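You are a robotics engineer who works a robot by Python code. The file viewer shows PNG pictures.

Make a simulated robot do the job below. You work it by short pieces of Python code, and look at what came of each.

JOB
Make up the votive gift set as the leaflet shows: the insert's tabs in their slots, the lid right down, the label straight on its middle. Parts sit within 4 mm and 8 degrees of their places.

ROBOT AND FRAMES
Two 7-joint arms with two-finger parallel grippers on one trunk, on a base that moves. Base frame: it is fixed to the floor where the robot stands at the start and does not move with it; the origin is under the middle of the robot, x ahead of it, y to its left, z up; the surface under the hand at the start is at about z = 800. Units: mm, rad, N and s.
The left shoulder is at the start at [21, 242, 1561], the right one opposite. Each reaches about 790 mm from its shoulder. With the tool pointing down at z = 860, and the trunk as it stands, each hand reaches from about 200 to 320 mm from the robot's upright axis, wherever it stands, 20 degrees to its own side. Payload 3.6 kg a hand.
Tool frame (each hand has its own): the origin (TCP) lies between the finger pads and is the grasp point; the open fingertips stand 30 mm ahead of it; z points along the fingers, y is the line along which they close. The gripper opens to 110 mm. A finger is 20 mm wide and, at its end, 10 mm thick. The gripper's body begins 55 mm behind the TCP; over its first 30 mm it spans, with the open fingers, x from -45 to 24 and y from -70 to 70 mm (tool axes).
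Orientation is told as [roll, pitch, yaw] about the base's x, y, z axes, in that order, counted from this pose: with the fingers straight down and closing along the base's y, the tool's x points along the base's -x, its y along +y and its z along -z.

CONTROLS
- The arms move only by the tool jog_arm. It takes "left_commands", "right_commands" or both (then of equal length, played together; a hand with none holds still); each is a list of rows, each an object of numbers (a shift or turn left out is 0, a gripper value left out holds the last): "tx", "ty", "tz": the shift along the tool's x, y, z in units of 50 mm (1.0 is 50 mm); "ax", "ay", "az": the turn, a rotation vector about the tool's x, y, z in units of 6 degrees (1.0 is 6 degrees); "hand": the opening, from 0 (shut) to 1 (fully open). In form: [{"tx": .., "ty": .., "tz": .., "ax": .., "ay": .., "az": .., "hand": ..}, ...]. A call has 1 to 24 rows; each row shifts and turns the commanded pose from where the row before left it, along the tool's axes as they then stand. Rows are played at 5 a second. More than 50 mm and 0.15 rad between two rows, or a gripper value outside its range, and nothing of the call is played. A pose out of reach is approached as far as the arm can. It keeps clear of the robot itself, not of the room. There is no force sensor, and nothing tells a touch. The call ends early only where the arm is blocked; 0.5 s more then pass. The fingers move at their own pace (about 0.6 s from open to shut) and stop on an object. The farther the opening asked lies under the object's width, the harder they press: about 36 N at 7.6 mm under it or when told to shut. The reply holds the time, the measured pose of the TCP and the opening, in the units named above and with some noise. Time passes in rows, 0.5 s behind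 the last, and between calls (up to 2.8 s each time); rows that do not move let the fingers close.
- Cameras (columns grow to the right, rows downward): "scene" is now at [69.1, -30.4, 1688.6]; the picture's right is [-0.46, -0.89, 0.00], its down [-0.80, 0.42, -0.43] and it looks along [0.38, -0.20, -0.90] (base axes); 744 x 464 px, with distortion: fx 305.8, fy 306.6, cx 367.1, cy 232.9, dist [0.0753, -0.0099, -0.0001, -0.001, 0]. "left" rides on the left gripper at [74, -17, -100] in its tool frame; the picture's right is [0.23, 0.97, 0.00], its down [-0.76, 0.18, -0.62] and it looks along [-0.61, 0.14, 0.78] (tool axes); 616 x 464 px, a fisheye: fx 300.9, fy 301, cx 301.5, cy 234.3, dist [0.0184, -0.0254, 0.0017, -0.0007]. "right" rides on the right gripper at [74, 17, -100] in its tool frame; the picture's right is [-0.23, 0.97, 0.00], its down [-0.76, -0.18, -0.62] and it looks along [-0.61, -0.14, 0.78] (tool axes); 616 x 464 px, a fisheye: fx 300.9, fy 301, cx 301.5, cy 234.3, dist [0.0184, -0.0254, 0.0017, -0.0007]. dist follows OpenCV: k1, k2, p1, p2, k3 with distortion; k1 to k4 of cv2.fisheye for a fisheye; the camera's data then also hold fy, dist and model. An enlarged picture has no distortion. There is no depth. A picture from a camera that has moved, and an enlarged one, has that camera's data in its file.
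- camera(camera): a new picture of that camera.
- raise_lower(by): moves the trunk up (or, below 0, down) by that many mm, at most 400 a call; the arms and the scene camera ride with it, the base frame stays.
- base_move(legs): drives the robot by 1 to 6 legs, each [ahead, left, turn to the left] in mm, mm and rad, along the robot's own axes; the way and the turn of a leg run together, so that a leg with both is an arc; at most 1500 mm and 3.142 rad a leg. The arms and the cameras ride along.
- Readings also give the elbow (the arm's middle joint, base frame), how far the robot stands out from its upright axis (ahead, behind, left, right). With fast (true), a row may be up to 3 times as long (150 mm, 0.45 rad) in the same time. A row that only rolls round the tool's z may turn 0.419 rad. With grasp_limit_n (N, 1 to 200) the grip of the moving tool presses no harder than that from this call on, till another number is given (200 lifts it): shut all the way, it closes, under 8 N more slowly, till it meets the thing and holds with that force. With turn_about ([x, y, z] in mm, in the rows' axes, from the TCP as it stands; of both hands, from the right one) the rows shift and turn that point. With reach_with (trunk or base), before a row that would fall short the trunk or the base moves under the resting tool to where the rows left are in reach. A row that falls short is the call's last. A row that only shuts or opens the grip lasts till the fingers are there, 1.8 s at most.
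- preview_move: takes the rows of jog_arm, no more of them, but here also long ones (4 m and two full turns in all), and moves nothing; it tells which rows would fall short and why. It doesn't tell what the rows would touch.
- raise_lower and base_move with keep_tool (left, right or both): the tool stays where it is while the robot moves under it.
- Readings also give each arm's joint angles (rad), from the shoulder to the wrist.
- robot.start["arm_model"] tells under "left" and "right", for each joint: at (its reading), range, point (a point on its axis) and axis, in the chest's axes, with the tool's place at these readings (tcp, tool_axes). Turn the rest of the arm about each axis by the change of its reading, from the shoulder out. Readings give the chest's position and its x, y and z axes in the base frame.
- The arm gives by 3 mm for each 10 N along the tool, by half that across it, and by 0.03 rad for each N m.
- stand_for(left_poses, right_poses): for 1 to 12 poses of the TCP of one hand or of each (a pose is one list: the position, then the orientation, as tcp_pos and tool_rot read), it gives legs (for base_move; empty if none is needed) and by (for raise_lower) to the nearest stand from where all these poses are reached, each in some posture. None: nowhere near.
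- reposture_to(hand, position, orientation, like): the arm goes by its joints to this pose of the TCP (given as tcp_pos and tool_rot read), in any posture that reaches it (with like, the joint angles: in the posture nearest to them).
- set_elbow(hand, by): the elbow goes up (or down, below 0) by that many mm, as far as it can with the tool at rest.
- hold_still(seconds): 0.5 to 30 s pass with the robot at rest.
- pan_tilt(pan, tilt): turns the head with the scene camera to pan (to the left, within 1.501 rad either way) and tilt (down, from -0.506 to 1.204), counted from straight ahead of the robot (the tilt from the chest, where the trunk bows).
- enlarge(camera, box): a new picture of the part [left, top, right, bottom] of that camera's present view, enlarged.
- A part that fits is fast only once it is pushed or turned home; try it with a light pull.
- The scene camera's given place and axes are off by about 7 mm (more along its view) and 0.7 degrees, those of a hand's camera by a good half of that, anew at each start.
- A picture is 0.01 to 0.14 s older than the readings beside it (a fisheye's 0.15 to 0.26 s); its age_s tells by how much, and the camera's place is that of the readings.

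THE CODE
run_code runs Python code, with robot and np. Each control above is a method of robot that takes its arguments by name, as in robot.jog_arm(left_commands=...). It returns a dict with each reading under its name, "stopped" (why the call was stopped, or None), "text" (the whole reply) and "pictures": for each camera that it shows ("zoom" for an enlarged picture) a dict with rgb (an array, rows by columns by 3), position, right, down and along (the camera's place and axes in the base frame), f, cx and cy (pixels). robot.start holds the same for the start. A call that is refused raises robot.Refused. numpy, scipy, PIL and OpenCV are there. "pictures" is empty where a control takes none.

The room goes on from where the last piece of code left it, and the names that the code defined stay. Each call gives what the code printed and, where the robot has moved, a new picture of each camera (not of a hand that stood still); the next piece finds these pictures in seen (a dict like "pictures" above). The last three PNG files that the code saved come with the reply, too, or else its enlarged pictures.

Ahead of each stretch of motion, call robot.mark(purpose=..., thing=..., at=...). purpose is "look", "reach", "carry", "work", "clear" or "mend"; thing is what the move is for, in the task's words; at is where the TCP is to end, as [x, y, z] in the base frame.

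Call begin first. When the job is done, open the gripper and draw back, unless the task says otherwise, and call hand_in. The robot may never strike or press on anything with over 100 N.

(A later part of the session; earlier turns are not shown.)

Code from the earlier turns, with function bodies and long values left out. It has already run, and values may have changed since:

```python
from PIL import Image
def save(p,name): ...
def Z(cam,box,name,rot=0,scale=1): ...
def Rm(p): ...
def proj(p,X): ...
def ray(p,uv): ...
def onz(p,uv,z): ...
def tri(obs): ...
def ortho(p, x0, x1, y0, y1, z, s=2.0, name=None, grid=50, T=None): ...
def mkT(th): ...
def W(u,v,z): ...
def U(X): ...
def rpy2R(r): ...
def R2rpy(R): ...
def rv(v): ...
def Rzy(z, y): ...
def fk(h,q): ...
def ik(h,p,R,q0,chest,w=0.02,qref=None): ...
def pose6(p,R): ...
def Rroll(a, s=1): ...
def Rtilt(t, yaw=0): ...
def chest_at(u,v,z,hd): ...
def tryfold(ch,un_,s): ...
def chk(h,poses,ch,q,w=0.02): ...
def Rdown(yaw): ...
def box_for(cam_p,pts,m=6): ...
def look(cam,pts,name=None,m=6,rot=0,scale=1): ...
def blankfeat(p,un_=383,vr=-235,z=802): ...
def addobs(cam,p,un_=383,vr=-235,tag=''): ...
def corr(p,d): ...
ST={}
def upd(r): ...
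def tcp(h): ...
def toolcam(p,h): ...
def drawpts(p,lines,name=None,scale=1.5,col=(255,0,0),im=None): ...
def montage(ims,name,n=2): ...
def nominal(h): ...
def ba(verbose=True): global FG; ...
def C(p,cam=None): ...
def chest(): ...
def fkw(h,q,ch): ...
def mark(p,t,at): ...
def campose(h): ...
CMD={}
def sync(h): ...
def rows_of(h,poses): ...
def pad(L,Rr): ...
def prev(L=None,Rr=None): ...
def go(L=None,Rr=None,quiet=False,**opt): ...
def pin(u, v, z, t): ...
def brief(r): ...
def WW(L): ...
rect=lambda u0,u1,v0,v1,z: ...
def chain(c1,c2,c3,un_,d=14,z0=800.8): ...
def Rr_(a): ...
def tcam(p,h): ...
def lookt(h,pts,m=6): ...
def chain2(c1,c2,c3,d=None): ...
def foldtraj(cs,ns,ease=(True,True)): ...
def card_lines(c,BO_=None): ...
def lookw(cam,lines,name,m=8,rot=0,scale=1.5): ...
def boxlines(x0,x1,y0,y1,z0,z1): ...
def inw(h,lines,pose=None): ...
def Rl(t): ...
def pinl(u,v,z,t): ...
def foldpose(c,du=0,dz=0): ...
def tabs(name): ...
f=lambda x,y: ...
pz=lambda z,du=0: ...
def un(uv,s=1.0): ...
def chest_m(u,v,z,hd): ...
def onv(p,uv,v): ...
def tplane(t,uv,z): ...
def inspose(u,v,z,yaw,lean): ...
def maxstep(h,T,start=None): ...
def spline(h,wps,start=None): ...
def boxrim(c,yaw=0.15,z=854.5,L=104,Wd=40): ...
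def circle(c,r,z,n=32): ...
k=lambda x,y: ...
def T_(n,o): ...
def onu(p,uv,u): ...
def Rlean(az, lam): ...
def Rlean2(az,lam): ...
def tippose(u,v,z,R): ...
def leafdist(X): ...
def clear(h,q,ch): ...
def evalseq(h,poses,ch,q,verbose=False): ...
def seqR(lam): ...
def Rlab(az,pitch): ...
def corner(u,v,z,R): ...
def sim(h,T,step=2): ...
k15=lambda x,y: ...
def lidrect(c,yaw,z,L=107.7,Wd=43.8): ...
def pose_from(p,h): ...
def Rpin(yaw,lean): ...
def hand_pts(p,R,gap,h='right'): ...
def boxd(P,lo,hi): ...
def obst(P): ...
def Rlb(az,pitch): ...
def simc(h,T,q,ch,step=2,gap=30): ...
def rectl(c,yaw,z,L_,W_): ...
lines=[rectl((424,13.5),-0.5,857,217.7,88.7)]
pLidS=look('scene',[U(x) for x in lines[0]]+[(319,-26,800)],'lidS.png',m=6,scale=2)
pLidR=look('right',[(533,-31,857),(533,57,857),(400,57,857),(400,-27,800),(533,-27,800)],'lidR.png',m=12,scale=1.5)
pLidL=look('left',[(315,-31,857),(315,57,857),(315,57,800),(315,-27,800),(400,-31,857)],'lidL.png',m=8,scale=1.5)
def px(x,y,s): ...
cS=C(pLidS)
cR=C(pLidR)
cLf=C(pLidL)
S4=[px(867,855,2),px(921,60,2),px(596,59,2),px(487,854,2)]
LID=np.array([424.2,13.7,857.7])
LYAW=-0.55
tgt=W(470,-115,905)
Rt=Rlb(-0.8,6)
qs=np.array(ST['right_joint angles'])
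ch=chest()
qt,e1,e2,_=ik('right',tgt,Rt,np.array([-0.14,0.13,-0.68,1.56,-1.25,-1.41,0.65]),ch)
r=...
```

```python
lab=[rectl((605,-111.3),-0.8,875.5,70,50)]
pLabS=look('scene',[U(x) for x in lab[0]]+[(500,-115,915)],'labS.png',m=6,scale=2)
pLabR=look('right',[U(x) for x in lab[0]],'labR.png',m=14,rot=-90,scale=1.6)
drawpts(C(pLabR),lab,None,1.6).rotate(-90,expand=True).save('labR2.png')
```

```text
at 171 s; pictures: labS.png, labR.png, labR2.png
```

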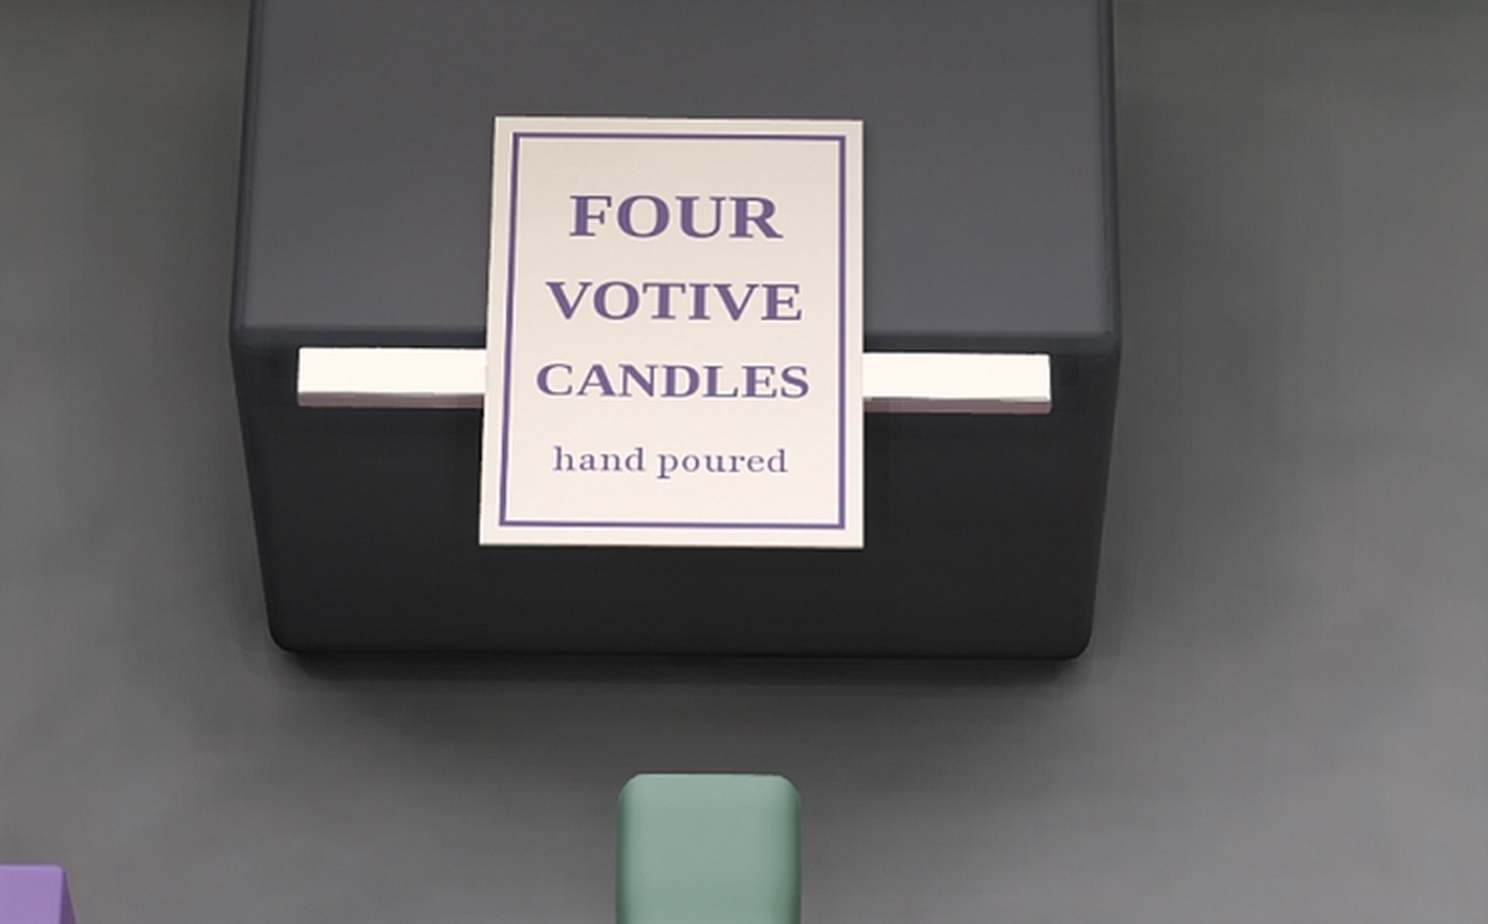

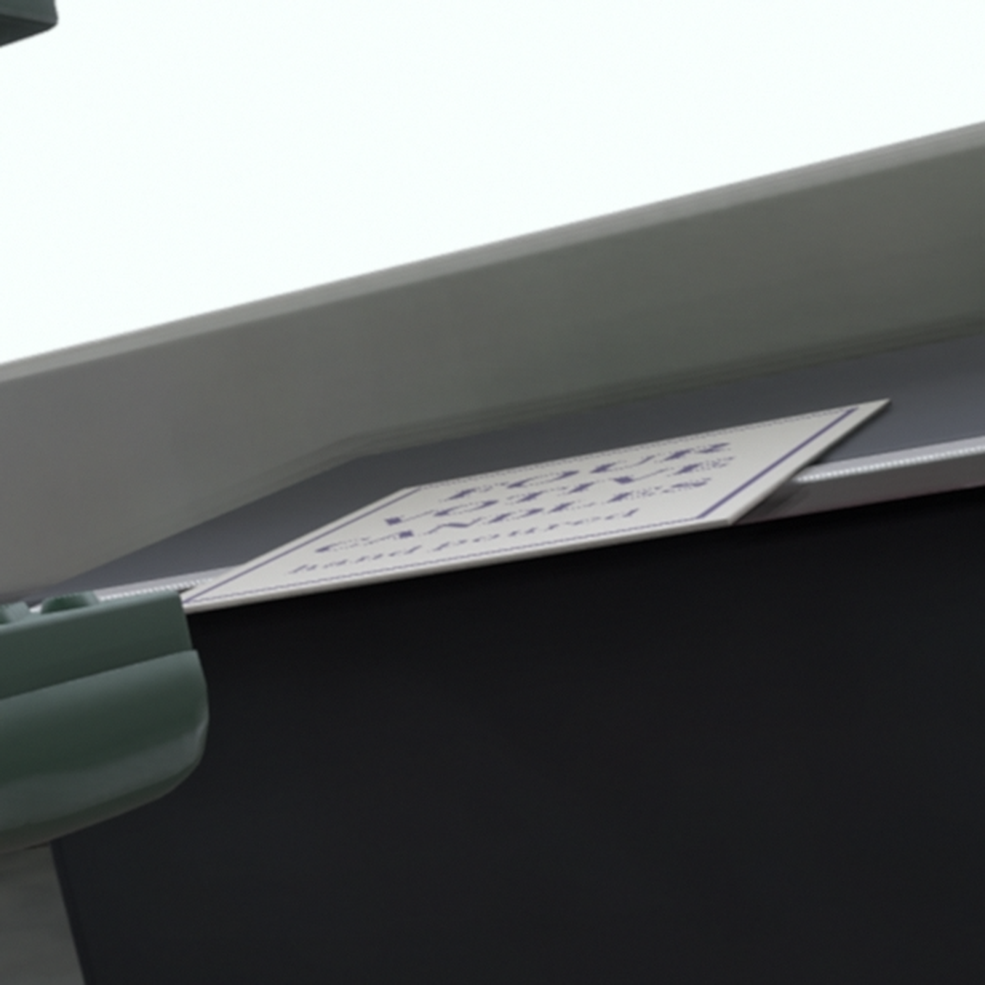

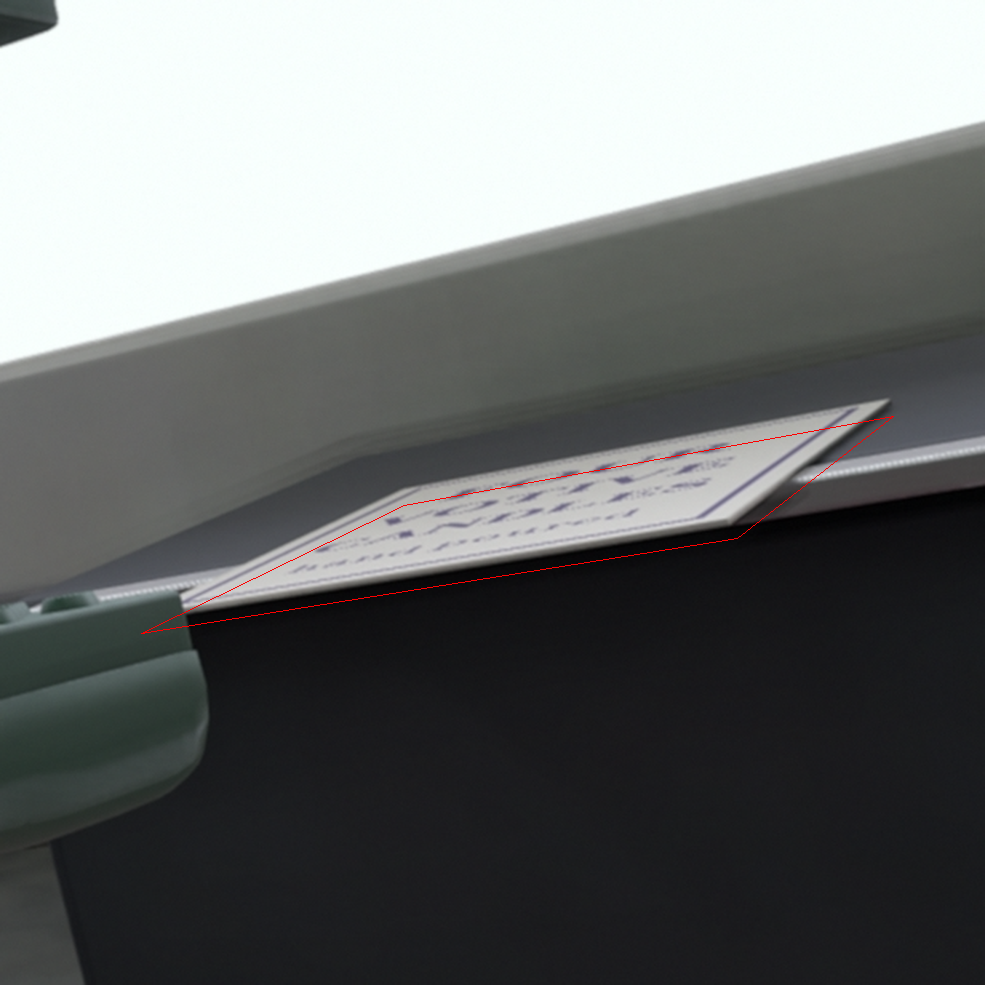

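```python
cS=C(pLabS); cR=C(pLabR)
def rr(xr,yr,s=1.6,H=985): return px(yr,H-1-xr,s)
LS=[px(864,546,2),px(863,120,2),px(495,116,2),px(479,543,2)]
for nm,uv,uvr in [('nearR',LS[0],rr(731,520)),('farR',LS[1],rr(891,399)),('farL',LS[2],rr(408,487))]:
    X,e=tri([(cS,uv),(cR,uvr)]); print(nm,U(X).round(1),e.round(1))
for z_ in (875.5,877):
    Pq=np.array([U(onz(cS,uv,z_)) for uv in LS]); print(z_,Pq[:,:2].round(1).tolist(),Pq.mean(0).round(1),np.linalg.norm(np.roll(Pq,-1,0)-Pq,axis=1).round(1))
print(U(pose_from(robot.camera(camera='right')['pictures']['right'],'right')[0]).round(1))
# upper fingertip seen in scene
p,R=CMD['right']; tipc=p+R@np.array([0,-15.15-5,30]); print('tip model',U(tipc).round(1),'seen',U(onz(cS,px(709,774,2),tipc[2])).round(1))
```

```text
nearR [ 568.1 -136.1  877.1] [0.1 0.1]
farR [ 637.8 -137.2  877.4] [0.1 0.1]
farL [638.9 -87.7 877.4] [0.6 0.6]
875.5 [[569.2, -136.0], [639.2, -137.2], [640.2, -87.1], [570.0, -85.9]] [ 604.6 -111.6  875.5] [70.  50.1 70.2 50.1]
877 [[568.2, -136.0], [638.0, -137.1], [638.9, -87.2], [568.9, -86.0]] [ 603.5 -111.6  877. ] [69.8 49.9 70.  50. ]
[ 469.6 -113.8  906.2]
tip model [ 501.9 -115.4  921.9] seen [ 504.4 -115.7  921.9]
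at 171 s; pictures: none, as the robot has not moved
```

```python
RL=Rlb(-0.95,0)
T=spline('right',[(W(515,-110.6,878),RL,18,4),(W(551,-111.1,876.2),RL,18,4)])
prev(None,T)
mark('reach','label',W(551,-111.1,876.2))
r=go(None,T)
pLabR=look('right',[(569,-136,876),(569,-86,876),(600,-136,876),(581,-111,890),(581,-111,860)],'labR.png',m=10,rot=-90,scale=1.6)
pLabS=look('scene',[U(x) for x in lab[0]]+[(530,-115,885)],'labS.png',m=6,scale=1.5)
```

```text
preview: every row is in reach
left [238.2 126.6 975.9] d [-1.7 -0.3  1.2] dR [ 0.04  0.02 -0.09] gap 80.3 q [ 1.37  0.74 -1.91  2.36  1.56 -1.63  1.86] elb [ 122.  381. 1237.]
right [ 551.3 -109.8  875.5] d [ 0.3  1.3 -0.7] dR [ 0.23 -0.02 -0.09] gap 18.3 q [ 0.01  0.11 -0.62  1.34 -1.29 -1.33  0.75] elb [ 237. -339.  998.]
chest [  91.9 -120.9 1310.7] t 173.0
at 173 s; pictures: scene, right, labR.png, labS.png
```

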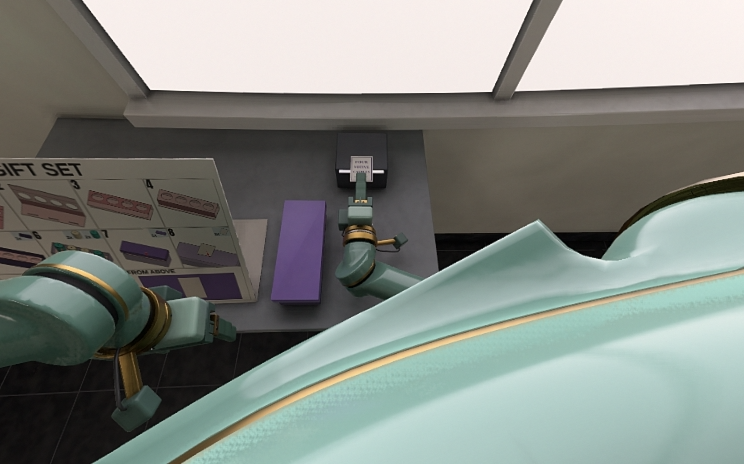

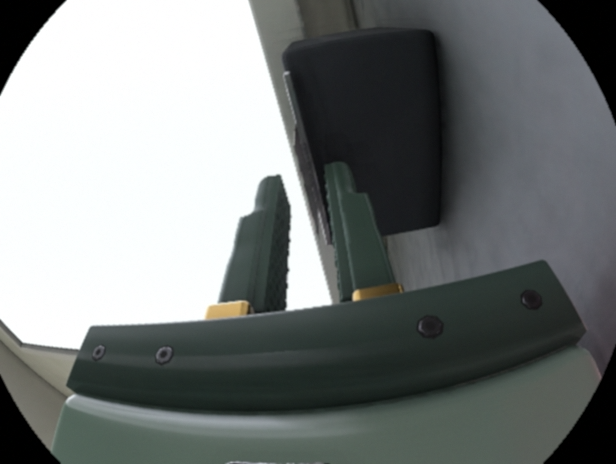

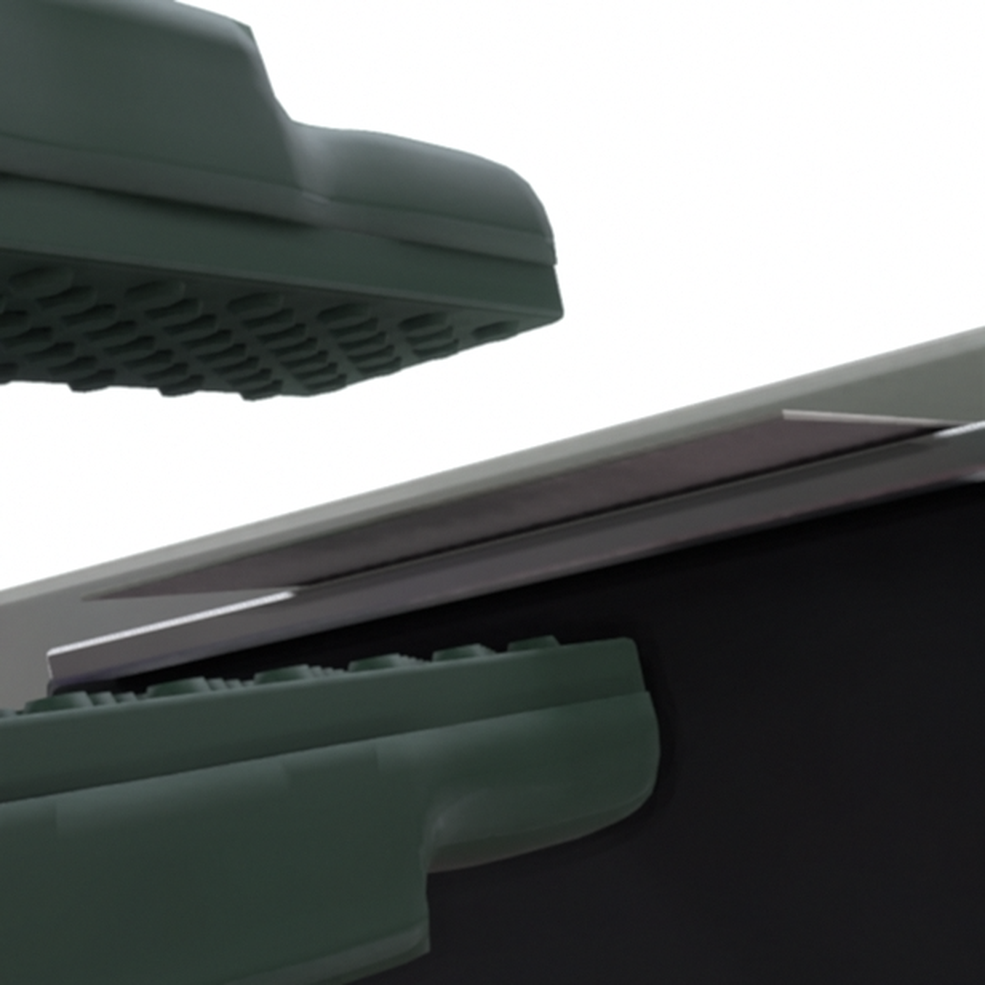

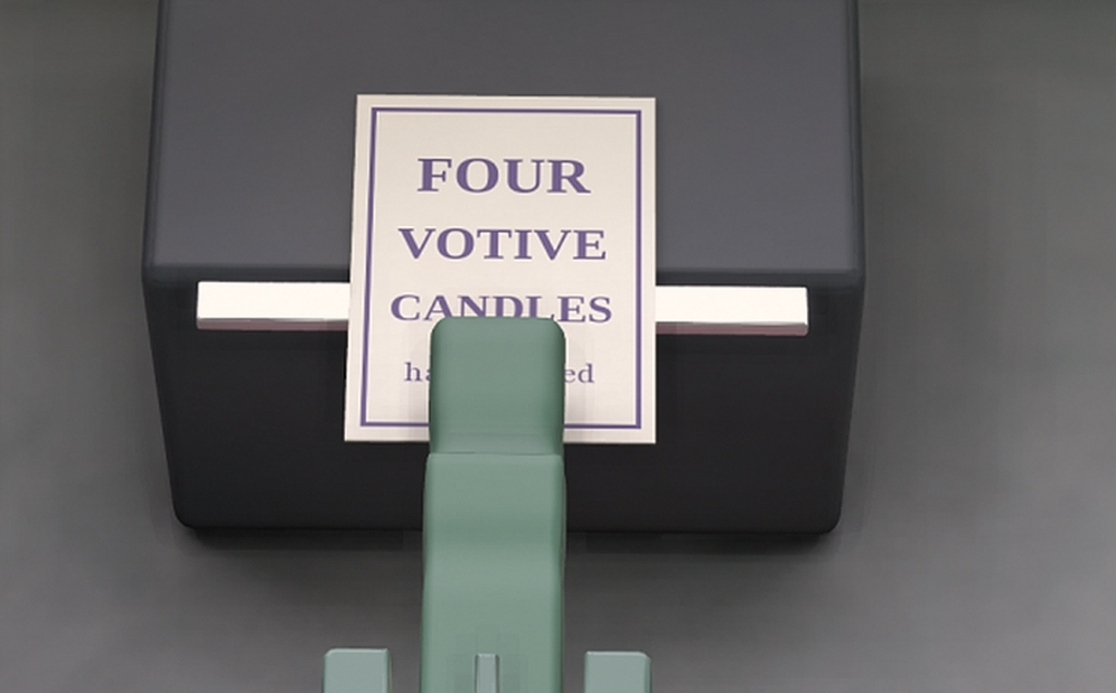

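```python
tc=tcam(pLabR,'right')
def onaxis(c,uv,ax,val):
    o=np.array(c['position'],float); v=ray(c,uv); return o+v*(val-o[ax])/v[ax]
print('label nearR',onaxis(tc,rr(783,414),0,25).round(1),'nearL',onaxis(tc,rr(82,599),0,-25).round(1))
print('upper pad corner',onaxis(tc,rr(563,316),0,10).round(1),'lower pad corner',onaxis(tc,rr(634,639),0,10).round(1))
```

```text
label nearR [25.  -0.  21.7] nearL [-25.    0.6  21.3]
upper pad corner [ 10.  -10.1  29.1] lower pad corner [10.  10.  29.7]
at 173 s; pictures: none, as the robot has not moved
```

```python
PG=W(553.3,-111.1,876.0)
mark('reach','label',PG)
r=go(None,[(PG,RL,10),(PG,RL,0)],grasp_limit_n=25)
pLabR=look('right',[(569,-136,876),(569,-86,876),(600,-136,876),(581,-111,890),(581,-111,860)],'labR.png',m=10,rot=-90,scale=1.6)
pLabS=look('scene',[U(x) for x in lab[0]]+[(530,-115,885)],'labS.png',m=6,scale=1.5)
```

```text
left [238.3 126.4 975.9] d [-1.6 -0.5  1.2] dR [ 0.04  0.02 -0.09] gap 80.3 q [ 1.37  0.74 -1.91  2.36  1.56 -1.63  1.86] elb [ 122.  381. 1237.]
right [ 554.  -109.7  876. ] d [0.7 1.4 0. ] dR [ 0.12  0.1  -0.04] gap 0.2 q [ 0.02  0.12 -0.62  1.34 -1.29 -1.33  0.74] elb [ 239. -338.  997.]
chest [  92.1 -121.1 1310.7] t 174.2
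at 174 s; pictures: scene, right, labR.png, labS.png
```

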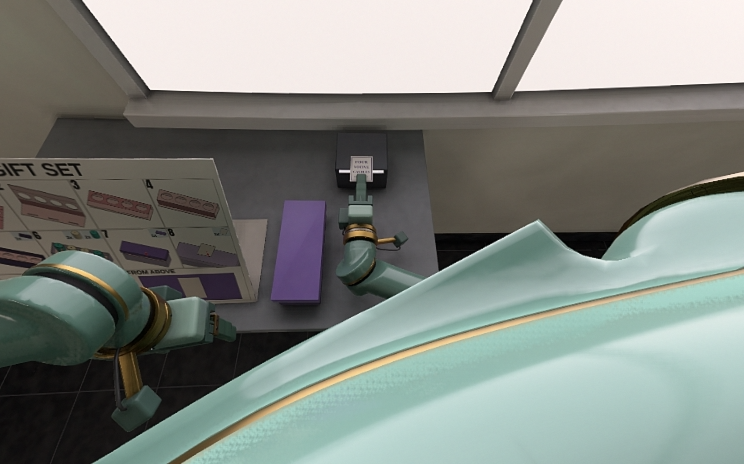

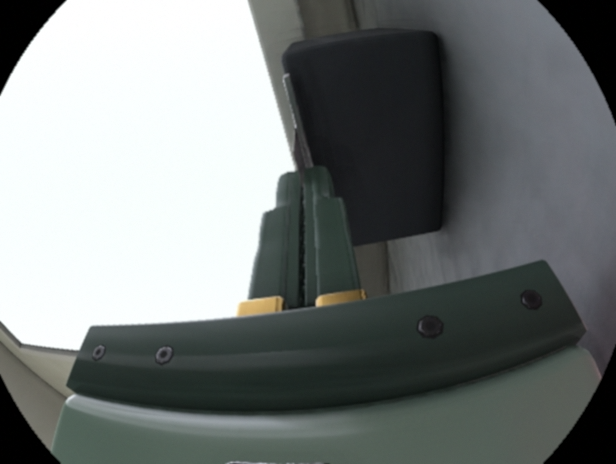

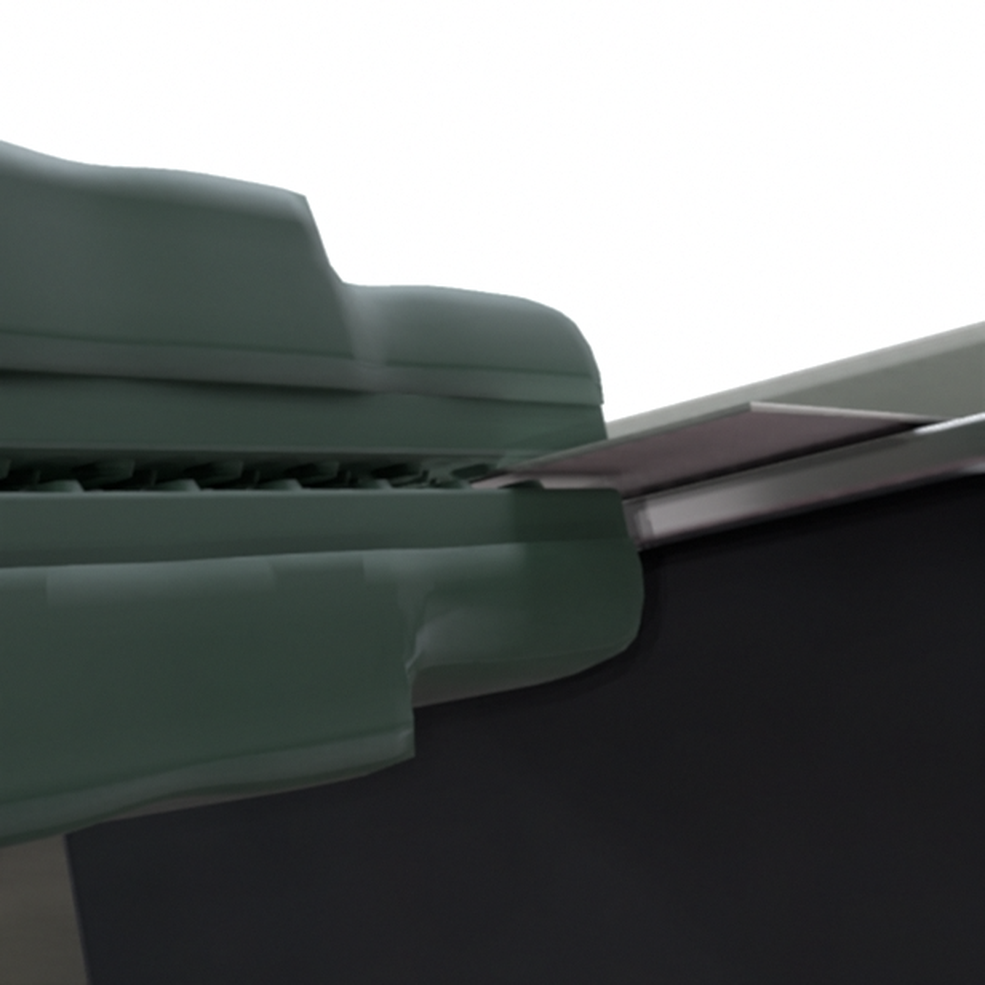

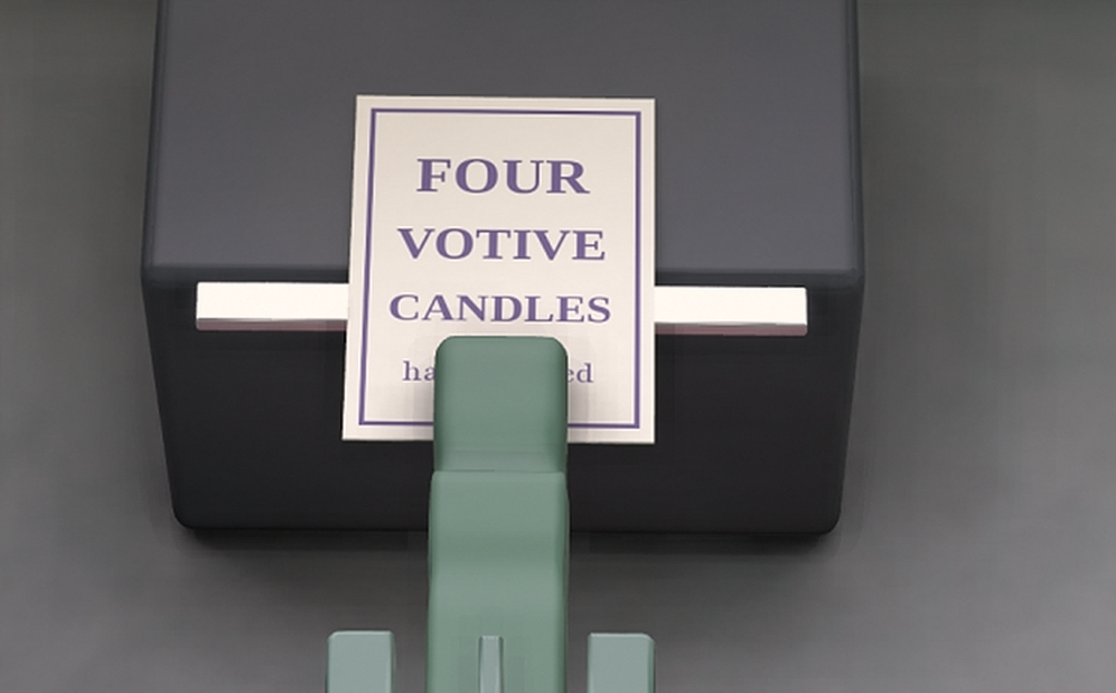

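```python
T=spline('right',[(W(546,-111,879),RL,None,2),(W(500,-110.3,897),RL,None,4)])
mark('carry','label',W(424.2,-39,874))
r=go(None,T)
p,R=CMD['right']
labp=[U(p+R@np.array([x_,0,z_])) for x_,z_ in ((25,19),(25,89),(-25,89),(-25,19))]
pLabR=look('right',labp,'labR.png',m=12,rot=-90,scale=1.6)
pLabS=look('scene',labp+[(640,-111,876)],'labS.png',m=6,scale=2)
```

```text
left [238.1 126.5 976. ] d [-1.8 -0.4  1.3] dR [ 0.04  0.02 -0.09] gap 80.3 q [ 1.37  0.74 -1.91  2.36  1.56 -1.63  1.86] elb [ 122.  381. 1237.]
right [ 499.1 -109.5  897.2] d [-0.9  0.8  0.2] dR [ 0.23 -0.02 -0.09] gap 0.2 q [-0.12  0.1  -0.65  1.52 -1.31 -1.39  0.68] elb [ 196. -353.  998.]
chest [  91.8 -121.  1310.7] t 176.1
at 176 s; pictures: scene, right, labR.png, labS.png
```

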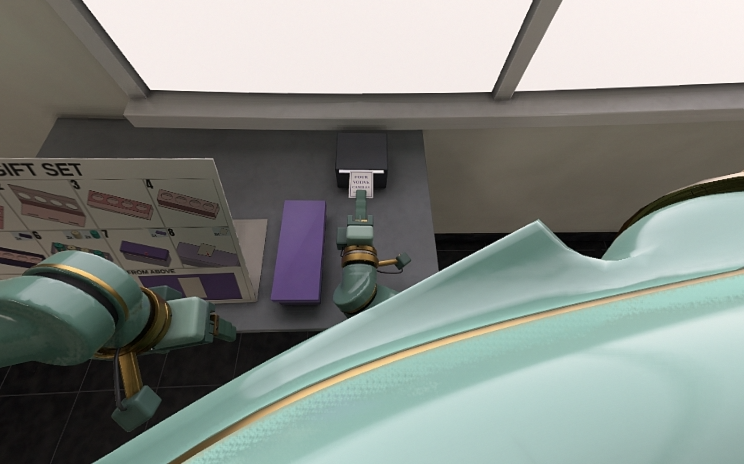

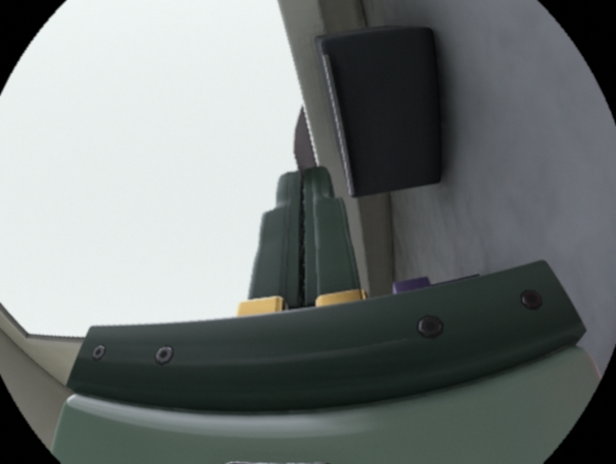

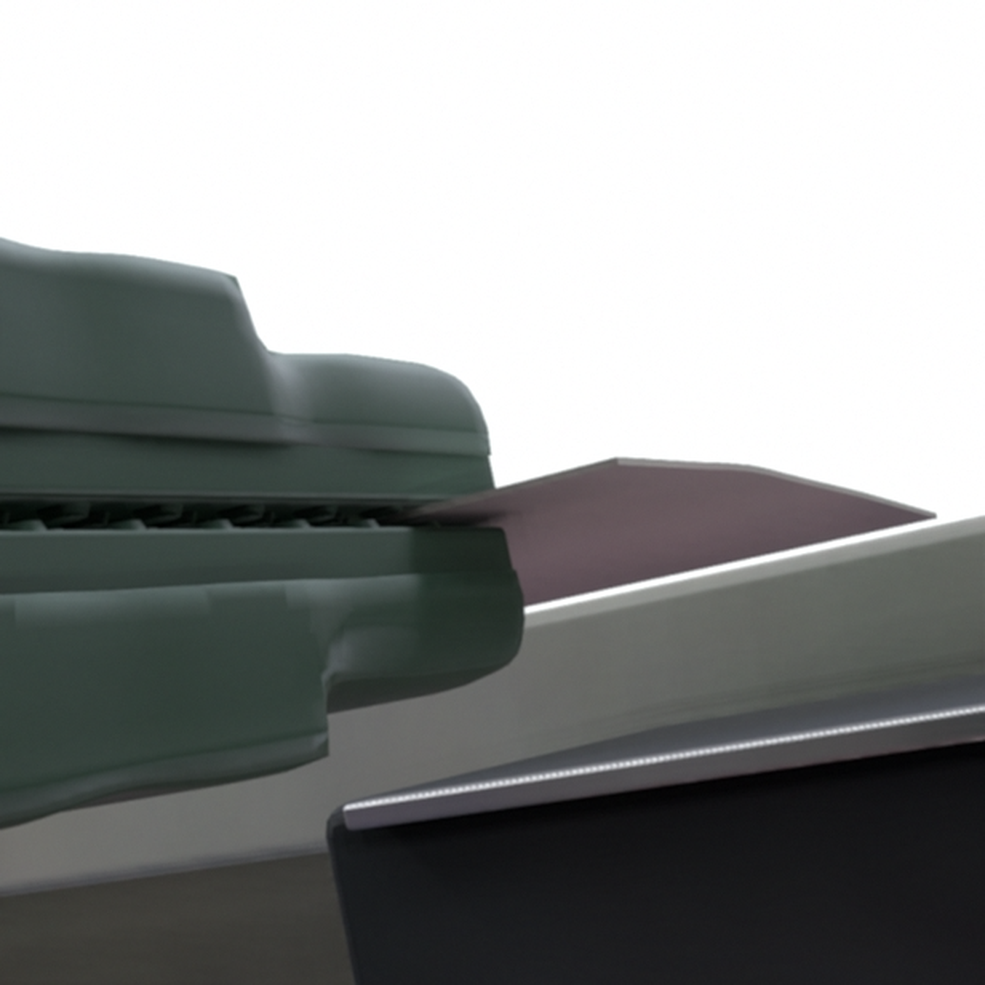

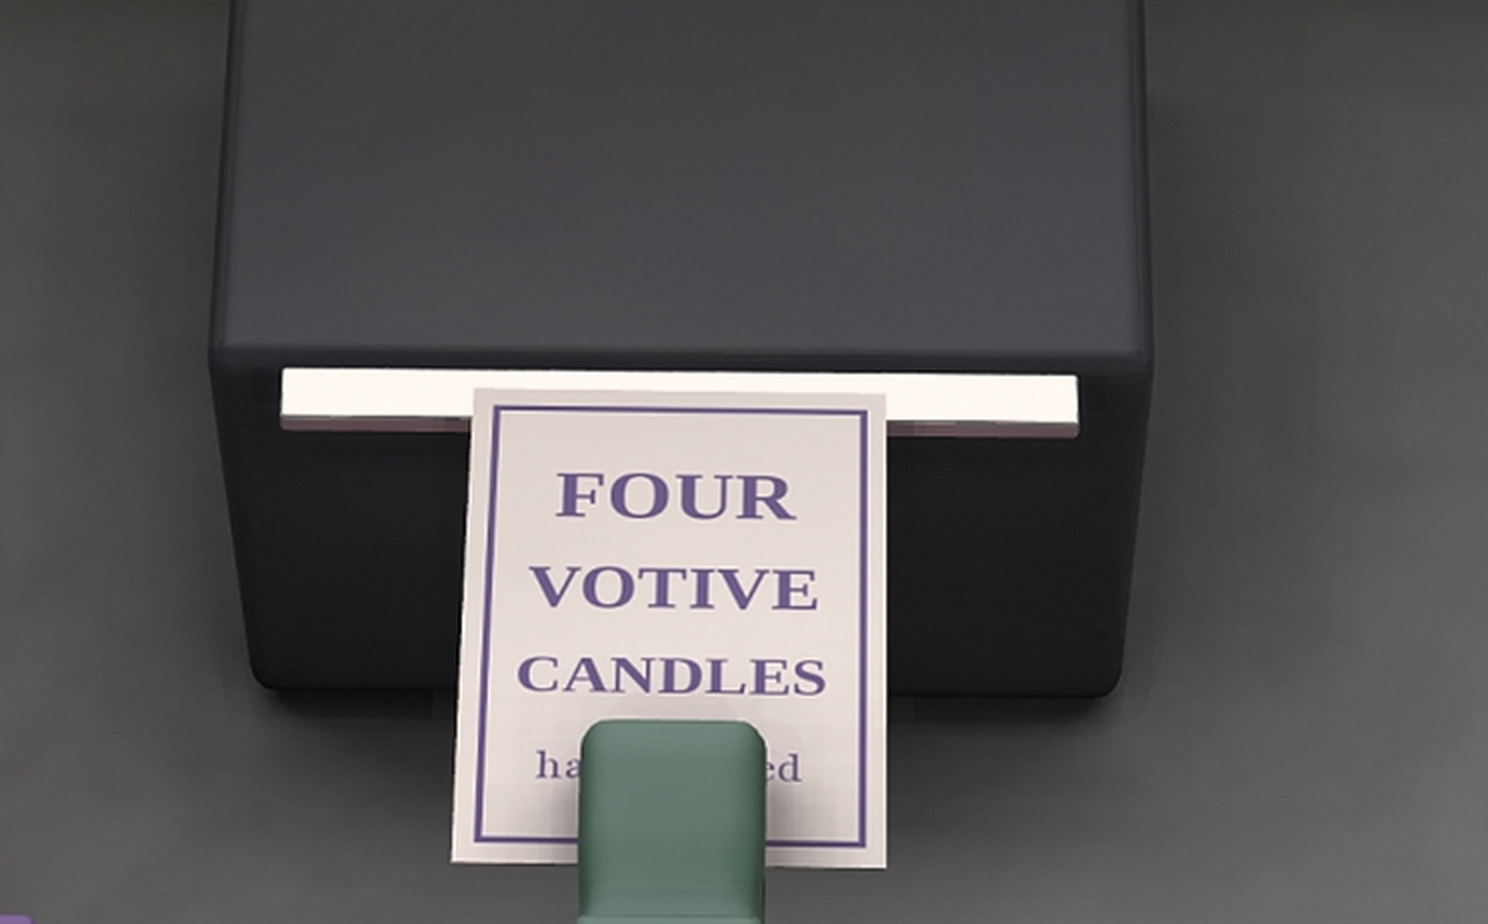

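```python
tc=tcam(pLabR,'right'); cS=C(pLabS); cR=C(pLabR)
for x_ in (24,25,26): print(x_,[onaxis(tc,rr(*uv),0,x_).round(1) for uv in ((616,461),(750,468),(936,516))])
LS=[px(887,868,2),px(885,393,2),px(473,388,2),px(451,861,2)]
pr,Rr0=pose_from(pLabR,'right')
for nm,uv,uvr in [('nearR',LS[0],rr(616,459)),('farR',LS[1],rr(936,514))]:
    X,e=tri([(cS,uv),(cR,uvr)]); print(nm,U(X).round(1),e.round(1),'tool',(Rr0.T@(X-pr)).round(1),'cmd',(CMD['right'][1].T@(X-CMD['right'][0])).round(1))
Image.fromarray(pLabR['rgb']).resize((616*4,616*4),Image.LANCZOS).rotate(-90).crop((1200,1000,2464,1600)).save('k.png')
```

```text
24 [array([24. , -0.2, 18. ]), array([24. , -0.4, 42.5]), array([24. ,  3. , 90.9])]
25 [array([25. ,  0.1, 15.5]), array([25. , -0.1, 39.4]), array([25. ,  3.3, 86.7])]
26 [array([26. ,  0.4, 13. ]), array([26. ,  0.3, 36.4]), array([26. ,  3.5, 82.6])]
nearR [ 513.8 -134.9  896.6] [0.5 0.5] tool [25.6 -0.1 15.4] cmd [24.4  0.4 14.2]
farR [ 583.7 -136.2  893.2] [0.3 0.3] tool [25.7  3.1 85.3] cmd [24.5  3.8 84.1]
at 176 s; pictures: k.png
```

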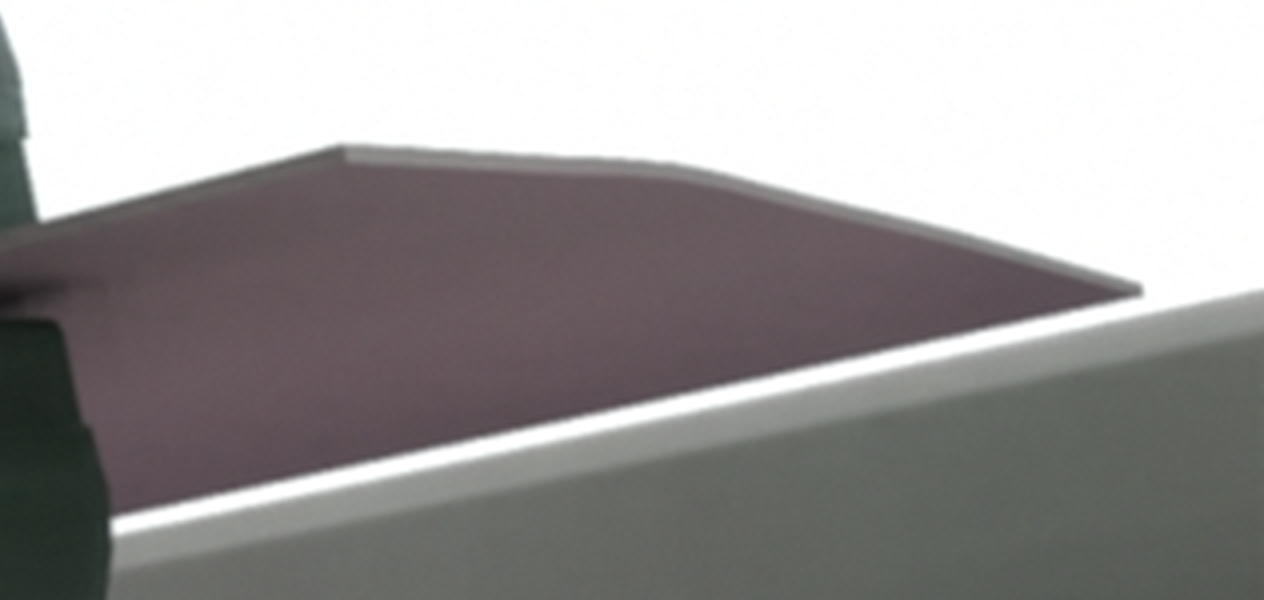

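```python
print(U(CMD['left'][1][:,0]).round(2),U(CMD['left'][1][:,2]).round(2))
ch=chest(); qL0=np.array(ST['left_joint angles'])
for yw,ln,vv in [(60,10,47),(60,6,44),(70,6,44),(70,4,42),(75,4,42),(65,0,39),(75,0,39)]:
    print(yw,ln,evalseq('left',[('up',)+tippose(424,vv,900,Rpin(yw,ln)),('pin',)+tippose(424,vv,858,Rpin(yw,ln))],ch,qL0))
```

```text
[-0.99 -0.14  0.  ] [-0. -0. -1.]
60 10 (np.float64(0.33), 26, np.float64(0.0), 496, array([ 0.863,  0.057, -1.364,  1.406,  1.378, -2.084,  2.538]))
60 6 (np.float64(0.39), 22, np.float64(0.0), 492, array([ 0.856,  0.083, -1.338,  1.424,  1.388, -2.024,  2.485]))
70 6 (np.float64(0.21), 22, np.float64(0.0), 492, array([ 0.858,  0.084, -1.341,  1.424,  1.389, -2.022,  2.66 ]))
70 4 (np.float64(0.24), 20, np.float64(0.0), 491, array([ 0.855,  0.095, -1.329,  1.431,  1.395, -1.992,  2.634]))
75 4 (np.float64(0.16), 20, np.float64(0.0), 491, array([ 0.856,  0.096, -1.33 ,  1.431,  1.396, -1.991,  2.721]))
65 0 (np.float64(0.39), 14, np.float64(0.0), 489, array([ 0.847,  0.12 , -1.304,  1.443,  1.41 , -1.933,  2.49 ]))
75 0 (np.float64(0.22), 14, np.float64(0.0), 489, array([ 0.848,  0.121, -1.306,  1.443,  1.411, -1.931,  2.665]))
at 176 s; pictures: none, as the robot has not moved
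```

```python
RP=Rlb(89.45,10); RLp=Rpin(65,6)
TRr=spline('right',[(W(462,-100,902),Rlb(40,4),None,7),(W(428,-60,898),Rlb(80,9),None,6),(W(423.7,-34,884),RP,None,4)])
pl,_=tippose(424,46,903,RLp)
TL=spline('left',[(W(290,60,968),Rpin(30,3),0,7),(W(390,42,950),Rpin(55,6),0,6),(pl,RLp,0,4)])
print(len(TRr),len(TL))
simc('right',TRr,np.array(ST['right_joint angles']),ch,3,gap=2)
simc('left',TL,np.array(ST['left_joint angles']),ch,2,gap=60)
a_,b_=pad(TL,TRr)
print('hand-hand',[round(np.min(np.linalg.norm(hand_pts(a[0],a[1],10,'left')[:,None]-hand_pts(b[0],b[1],2,'right')[None],axis=-1))) for a,b in zip(a_,b_)])
prev(TL,TRr)
```

```text
17 17
0 [ 499. -110.  897.] [-0.12  0.12 -0.66  1.53 -1.31 -1.37  0.67] err 0.0 leaf 157 elb [ 200. -360.  999.] {'table': 37, 'box': 52, 'disp': 42, 'sill': 202}
3 [ 482. -106.  900.] [-0.15  0.35 -0.78  1.69 -1.3  -1.16  0.62] err 0.0 leaf 186 elb [ 223. -422. 1012.] {'table': 42, 'box': 62, 'disp': 57, 'sill': 216}
6 [ 462. -100.  902.] [-0.09  0.61 -0.92  1.8  -1.37 -0.89  0.68] err 0.0 leaf 206 elb [ 273. -479. 1041.] {'table': 46, 'box': 50, 'disp': 79, 'sill': 238}
9 [442. -83. 901.] [ 0.09  0.79 -1.11  1.81 -1.6  -0.62  0.86] err 0.0 leaf 215 elb [ 332. -497. 1072.] {'table': 48, 'box': 34, 'disp': 93, 'sill': 241}
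12 [428. -60. 898.] [ 0.4   0.85 -1.39  1.76 -1.93 -0.5   1.23] err 0.0 leaf 202 elb [ 390. -480. 1096.] {'table': 47, 'box': 22, 'disp': 58, 'sill': 218}
15 [424. -37. 886.] [ 0.6   0.79 -1.6   1.65 -2.1  -0.52  1.49] err 0.0 leaf 181 elb [ 422. -448. 1103.] {'table': 36, 'box': 10, 'disp': 46, 'sill': 207}
16 [424. -34. 884.] [ 0.62  0.77 -1.62  1.63 -2.12 -0.53  1.51] err 0.0 leaf 179 elb [ 424. -443. 1103.] {'table': 34, 'box': 8, 'disp': 45, 'sill': 206}
0 [241. 124. 974.] [ 1.37  0.73 -1.9   2.36  1.56 -1.64  1.88] err 0.0 leaf 146 elb [ 126.  379. 1236.] {'table': 144, 'box': 106, 'disp': 345, 'sill': 445}
2 [252. 104. 973.] [ 1.38  0.63 -1.9   2.32  1.58 -1.66  2.05] err 0.0 leaf 137 elb [ 152.  364. 1233.] {'table': 143, 'box': 94, 'disp': 325, 'sill': 435}
4 [270.  78. 971.] [ 1.38  0.5  -1.9   2.25  1.61 -1.69  2.26] err 0.0 leaf 123 elb [ 186.  340. 1230.] {'table': 139, 'box': 84, 'disp': 296, 'sill': 417}
6 [290.  60. 968.] [ 1.39  0.39 -1.9   2.17  1.65 -1.7   2.42] err 0.0 leaf 109 elb [ 210.  319. 1229.] {'table': 136, 'box': 78, 'disp': 268, 'sill': 390}
8 [320.  51. 964.] [ 1.39  0.32 -1.88  2.04  1.68 -1.69  2.51] err 0.0 leaf 87 elb [ 226.  302. 1228.] {'table': 131, 'box': 73, 'disp': 235, 'sill': 355}
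10 [359.  45. 957.] [ 1.39  0.23 -1.86  1.87  1.71 -1.69  2.58] err 0.0 leaf 59 elb [ 242.  281. 1227.] {'table': 124, 'box': 66, 'disp': 195, 'sill': 312}
12 [390.  42. 950.] [ 1.38  0.17 -1.85  1.72  1.73 -1.68  2.63] err 0.0 leaf 38 elb [ 253.  263. 1223.] {'table': 117, 'box': 59, 'disp': 166, 'sill': 278}
14 [413.  42. 940.] [ 1.35  0.13 -1.84  1.6   1.72 -1.65  2.66] err 0.0 leaf 26 elb [ 258.  251. 1217.] {'table': 107, 'box': 49, 'disp': 145, 'sill': 254}
16 [424.  43. 933.] [ 1.34  0.1  -1.83  1.53  1.72 -1.64  2.67] err 0.0 leaf 25 elb [ 260.  244. 1212.] {'table': 100, 'box': 42, 'disp': 134, 'sill': 242}
hand-hand [214, 206, 195, 185, 176, 167, 157, 146, 128, 112, 101, 76, 59, 48, 40, 35, 32]
preview: every row is in reach
at 176 s; pictures: scene
```

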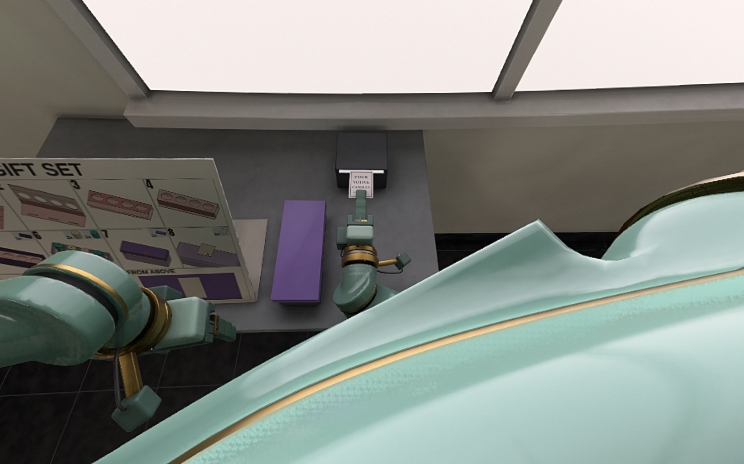

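```python
mark('carry','label',W(423.7,-34,884))
r=go(TL,TRr)
p,R=CMD['right']
labl=[[p+R@np.array(c_) for c_ in ((25.5,0,15.3),(25.5,0,38.7),(25.5,3.2,85.3),(-24.5,3.2,85.3),(-24.5,0,38.7),(-24.5,0,15.3),(25.5,0,15.3))]]
tl=[rectl(LID[:2],LYAW,LID[2],50,70),rectl(LID[:2],LYAW,LID[2],217.7,88.7)]
pLabS=look('scene',[U(x) for x in tl[1]],None,m=3)
drawpts(C(pLabS),tl[1:],None,2,im=drawpts(C(pLabS),labl,None,2,col=(0,255,0))).save('labS.png')
pLabR=look('right',[U(x) for x in labl[0]]+[(424,-31,857),(450,58,857)],'labR.png',m=8,rot=-90,scale=1.6)
pLabL=look('left',[U(x) for x in labl[0]]+[(424,-31,857),(424,58,857)],'labL.png',m=8,rot=0,scale=1.6)
```

```text
left [423.7  43.5 934.7] d [-0.3  0.6  1.9] dR [-0.03  0.05 -0.04] gap 0.0 q [ 1.35  0.1  -1.84  1.54  1.72 -1.63  2.67] elb [ 262.  244. 1216.]
right [422.9 -34.  884.4] d [-0.8  0.   0.4] dR [ 0.16 -0.12  0.21] gap 0.2 q [ 0.61  0.78 -1.61  1.63 -2.14 -0.52  1.52] elb [ 422. -445. 1102.]
chest [  92.  -121.1 1310.9] t 180.1
at 180 s; pictures: scene, right, left, labS.png, labR.png, labL.png
```

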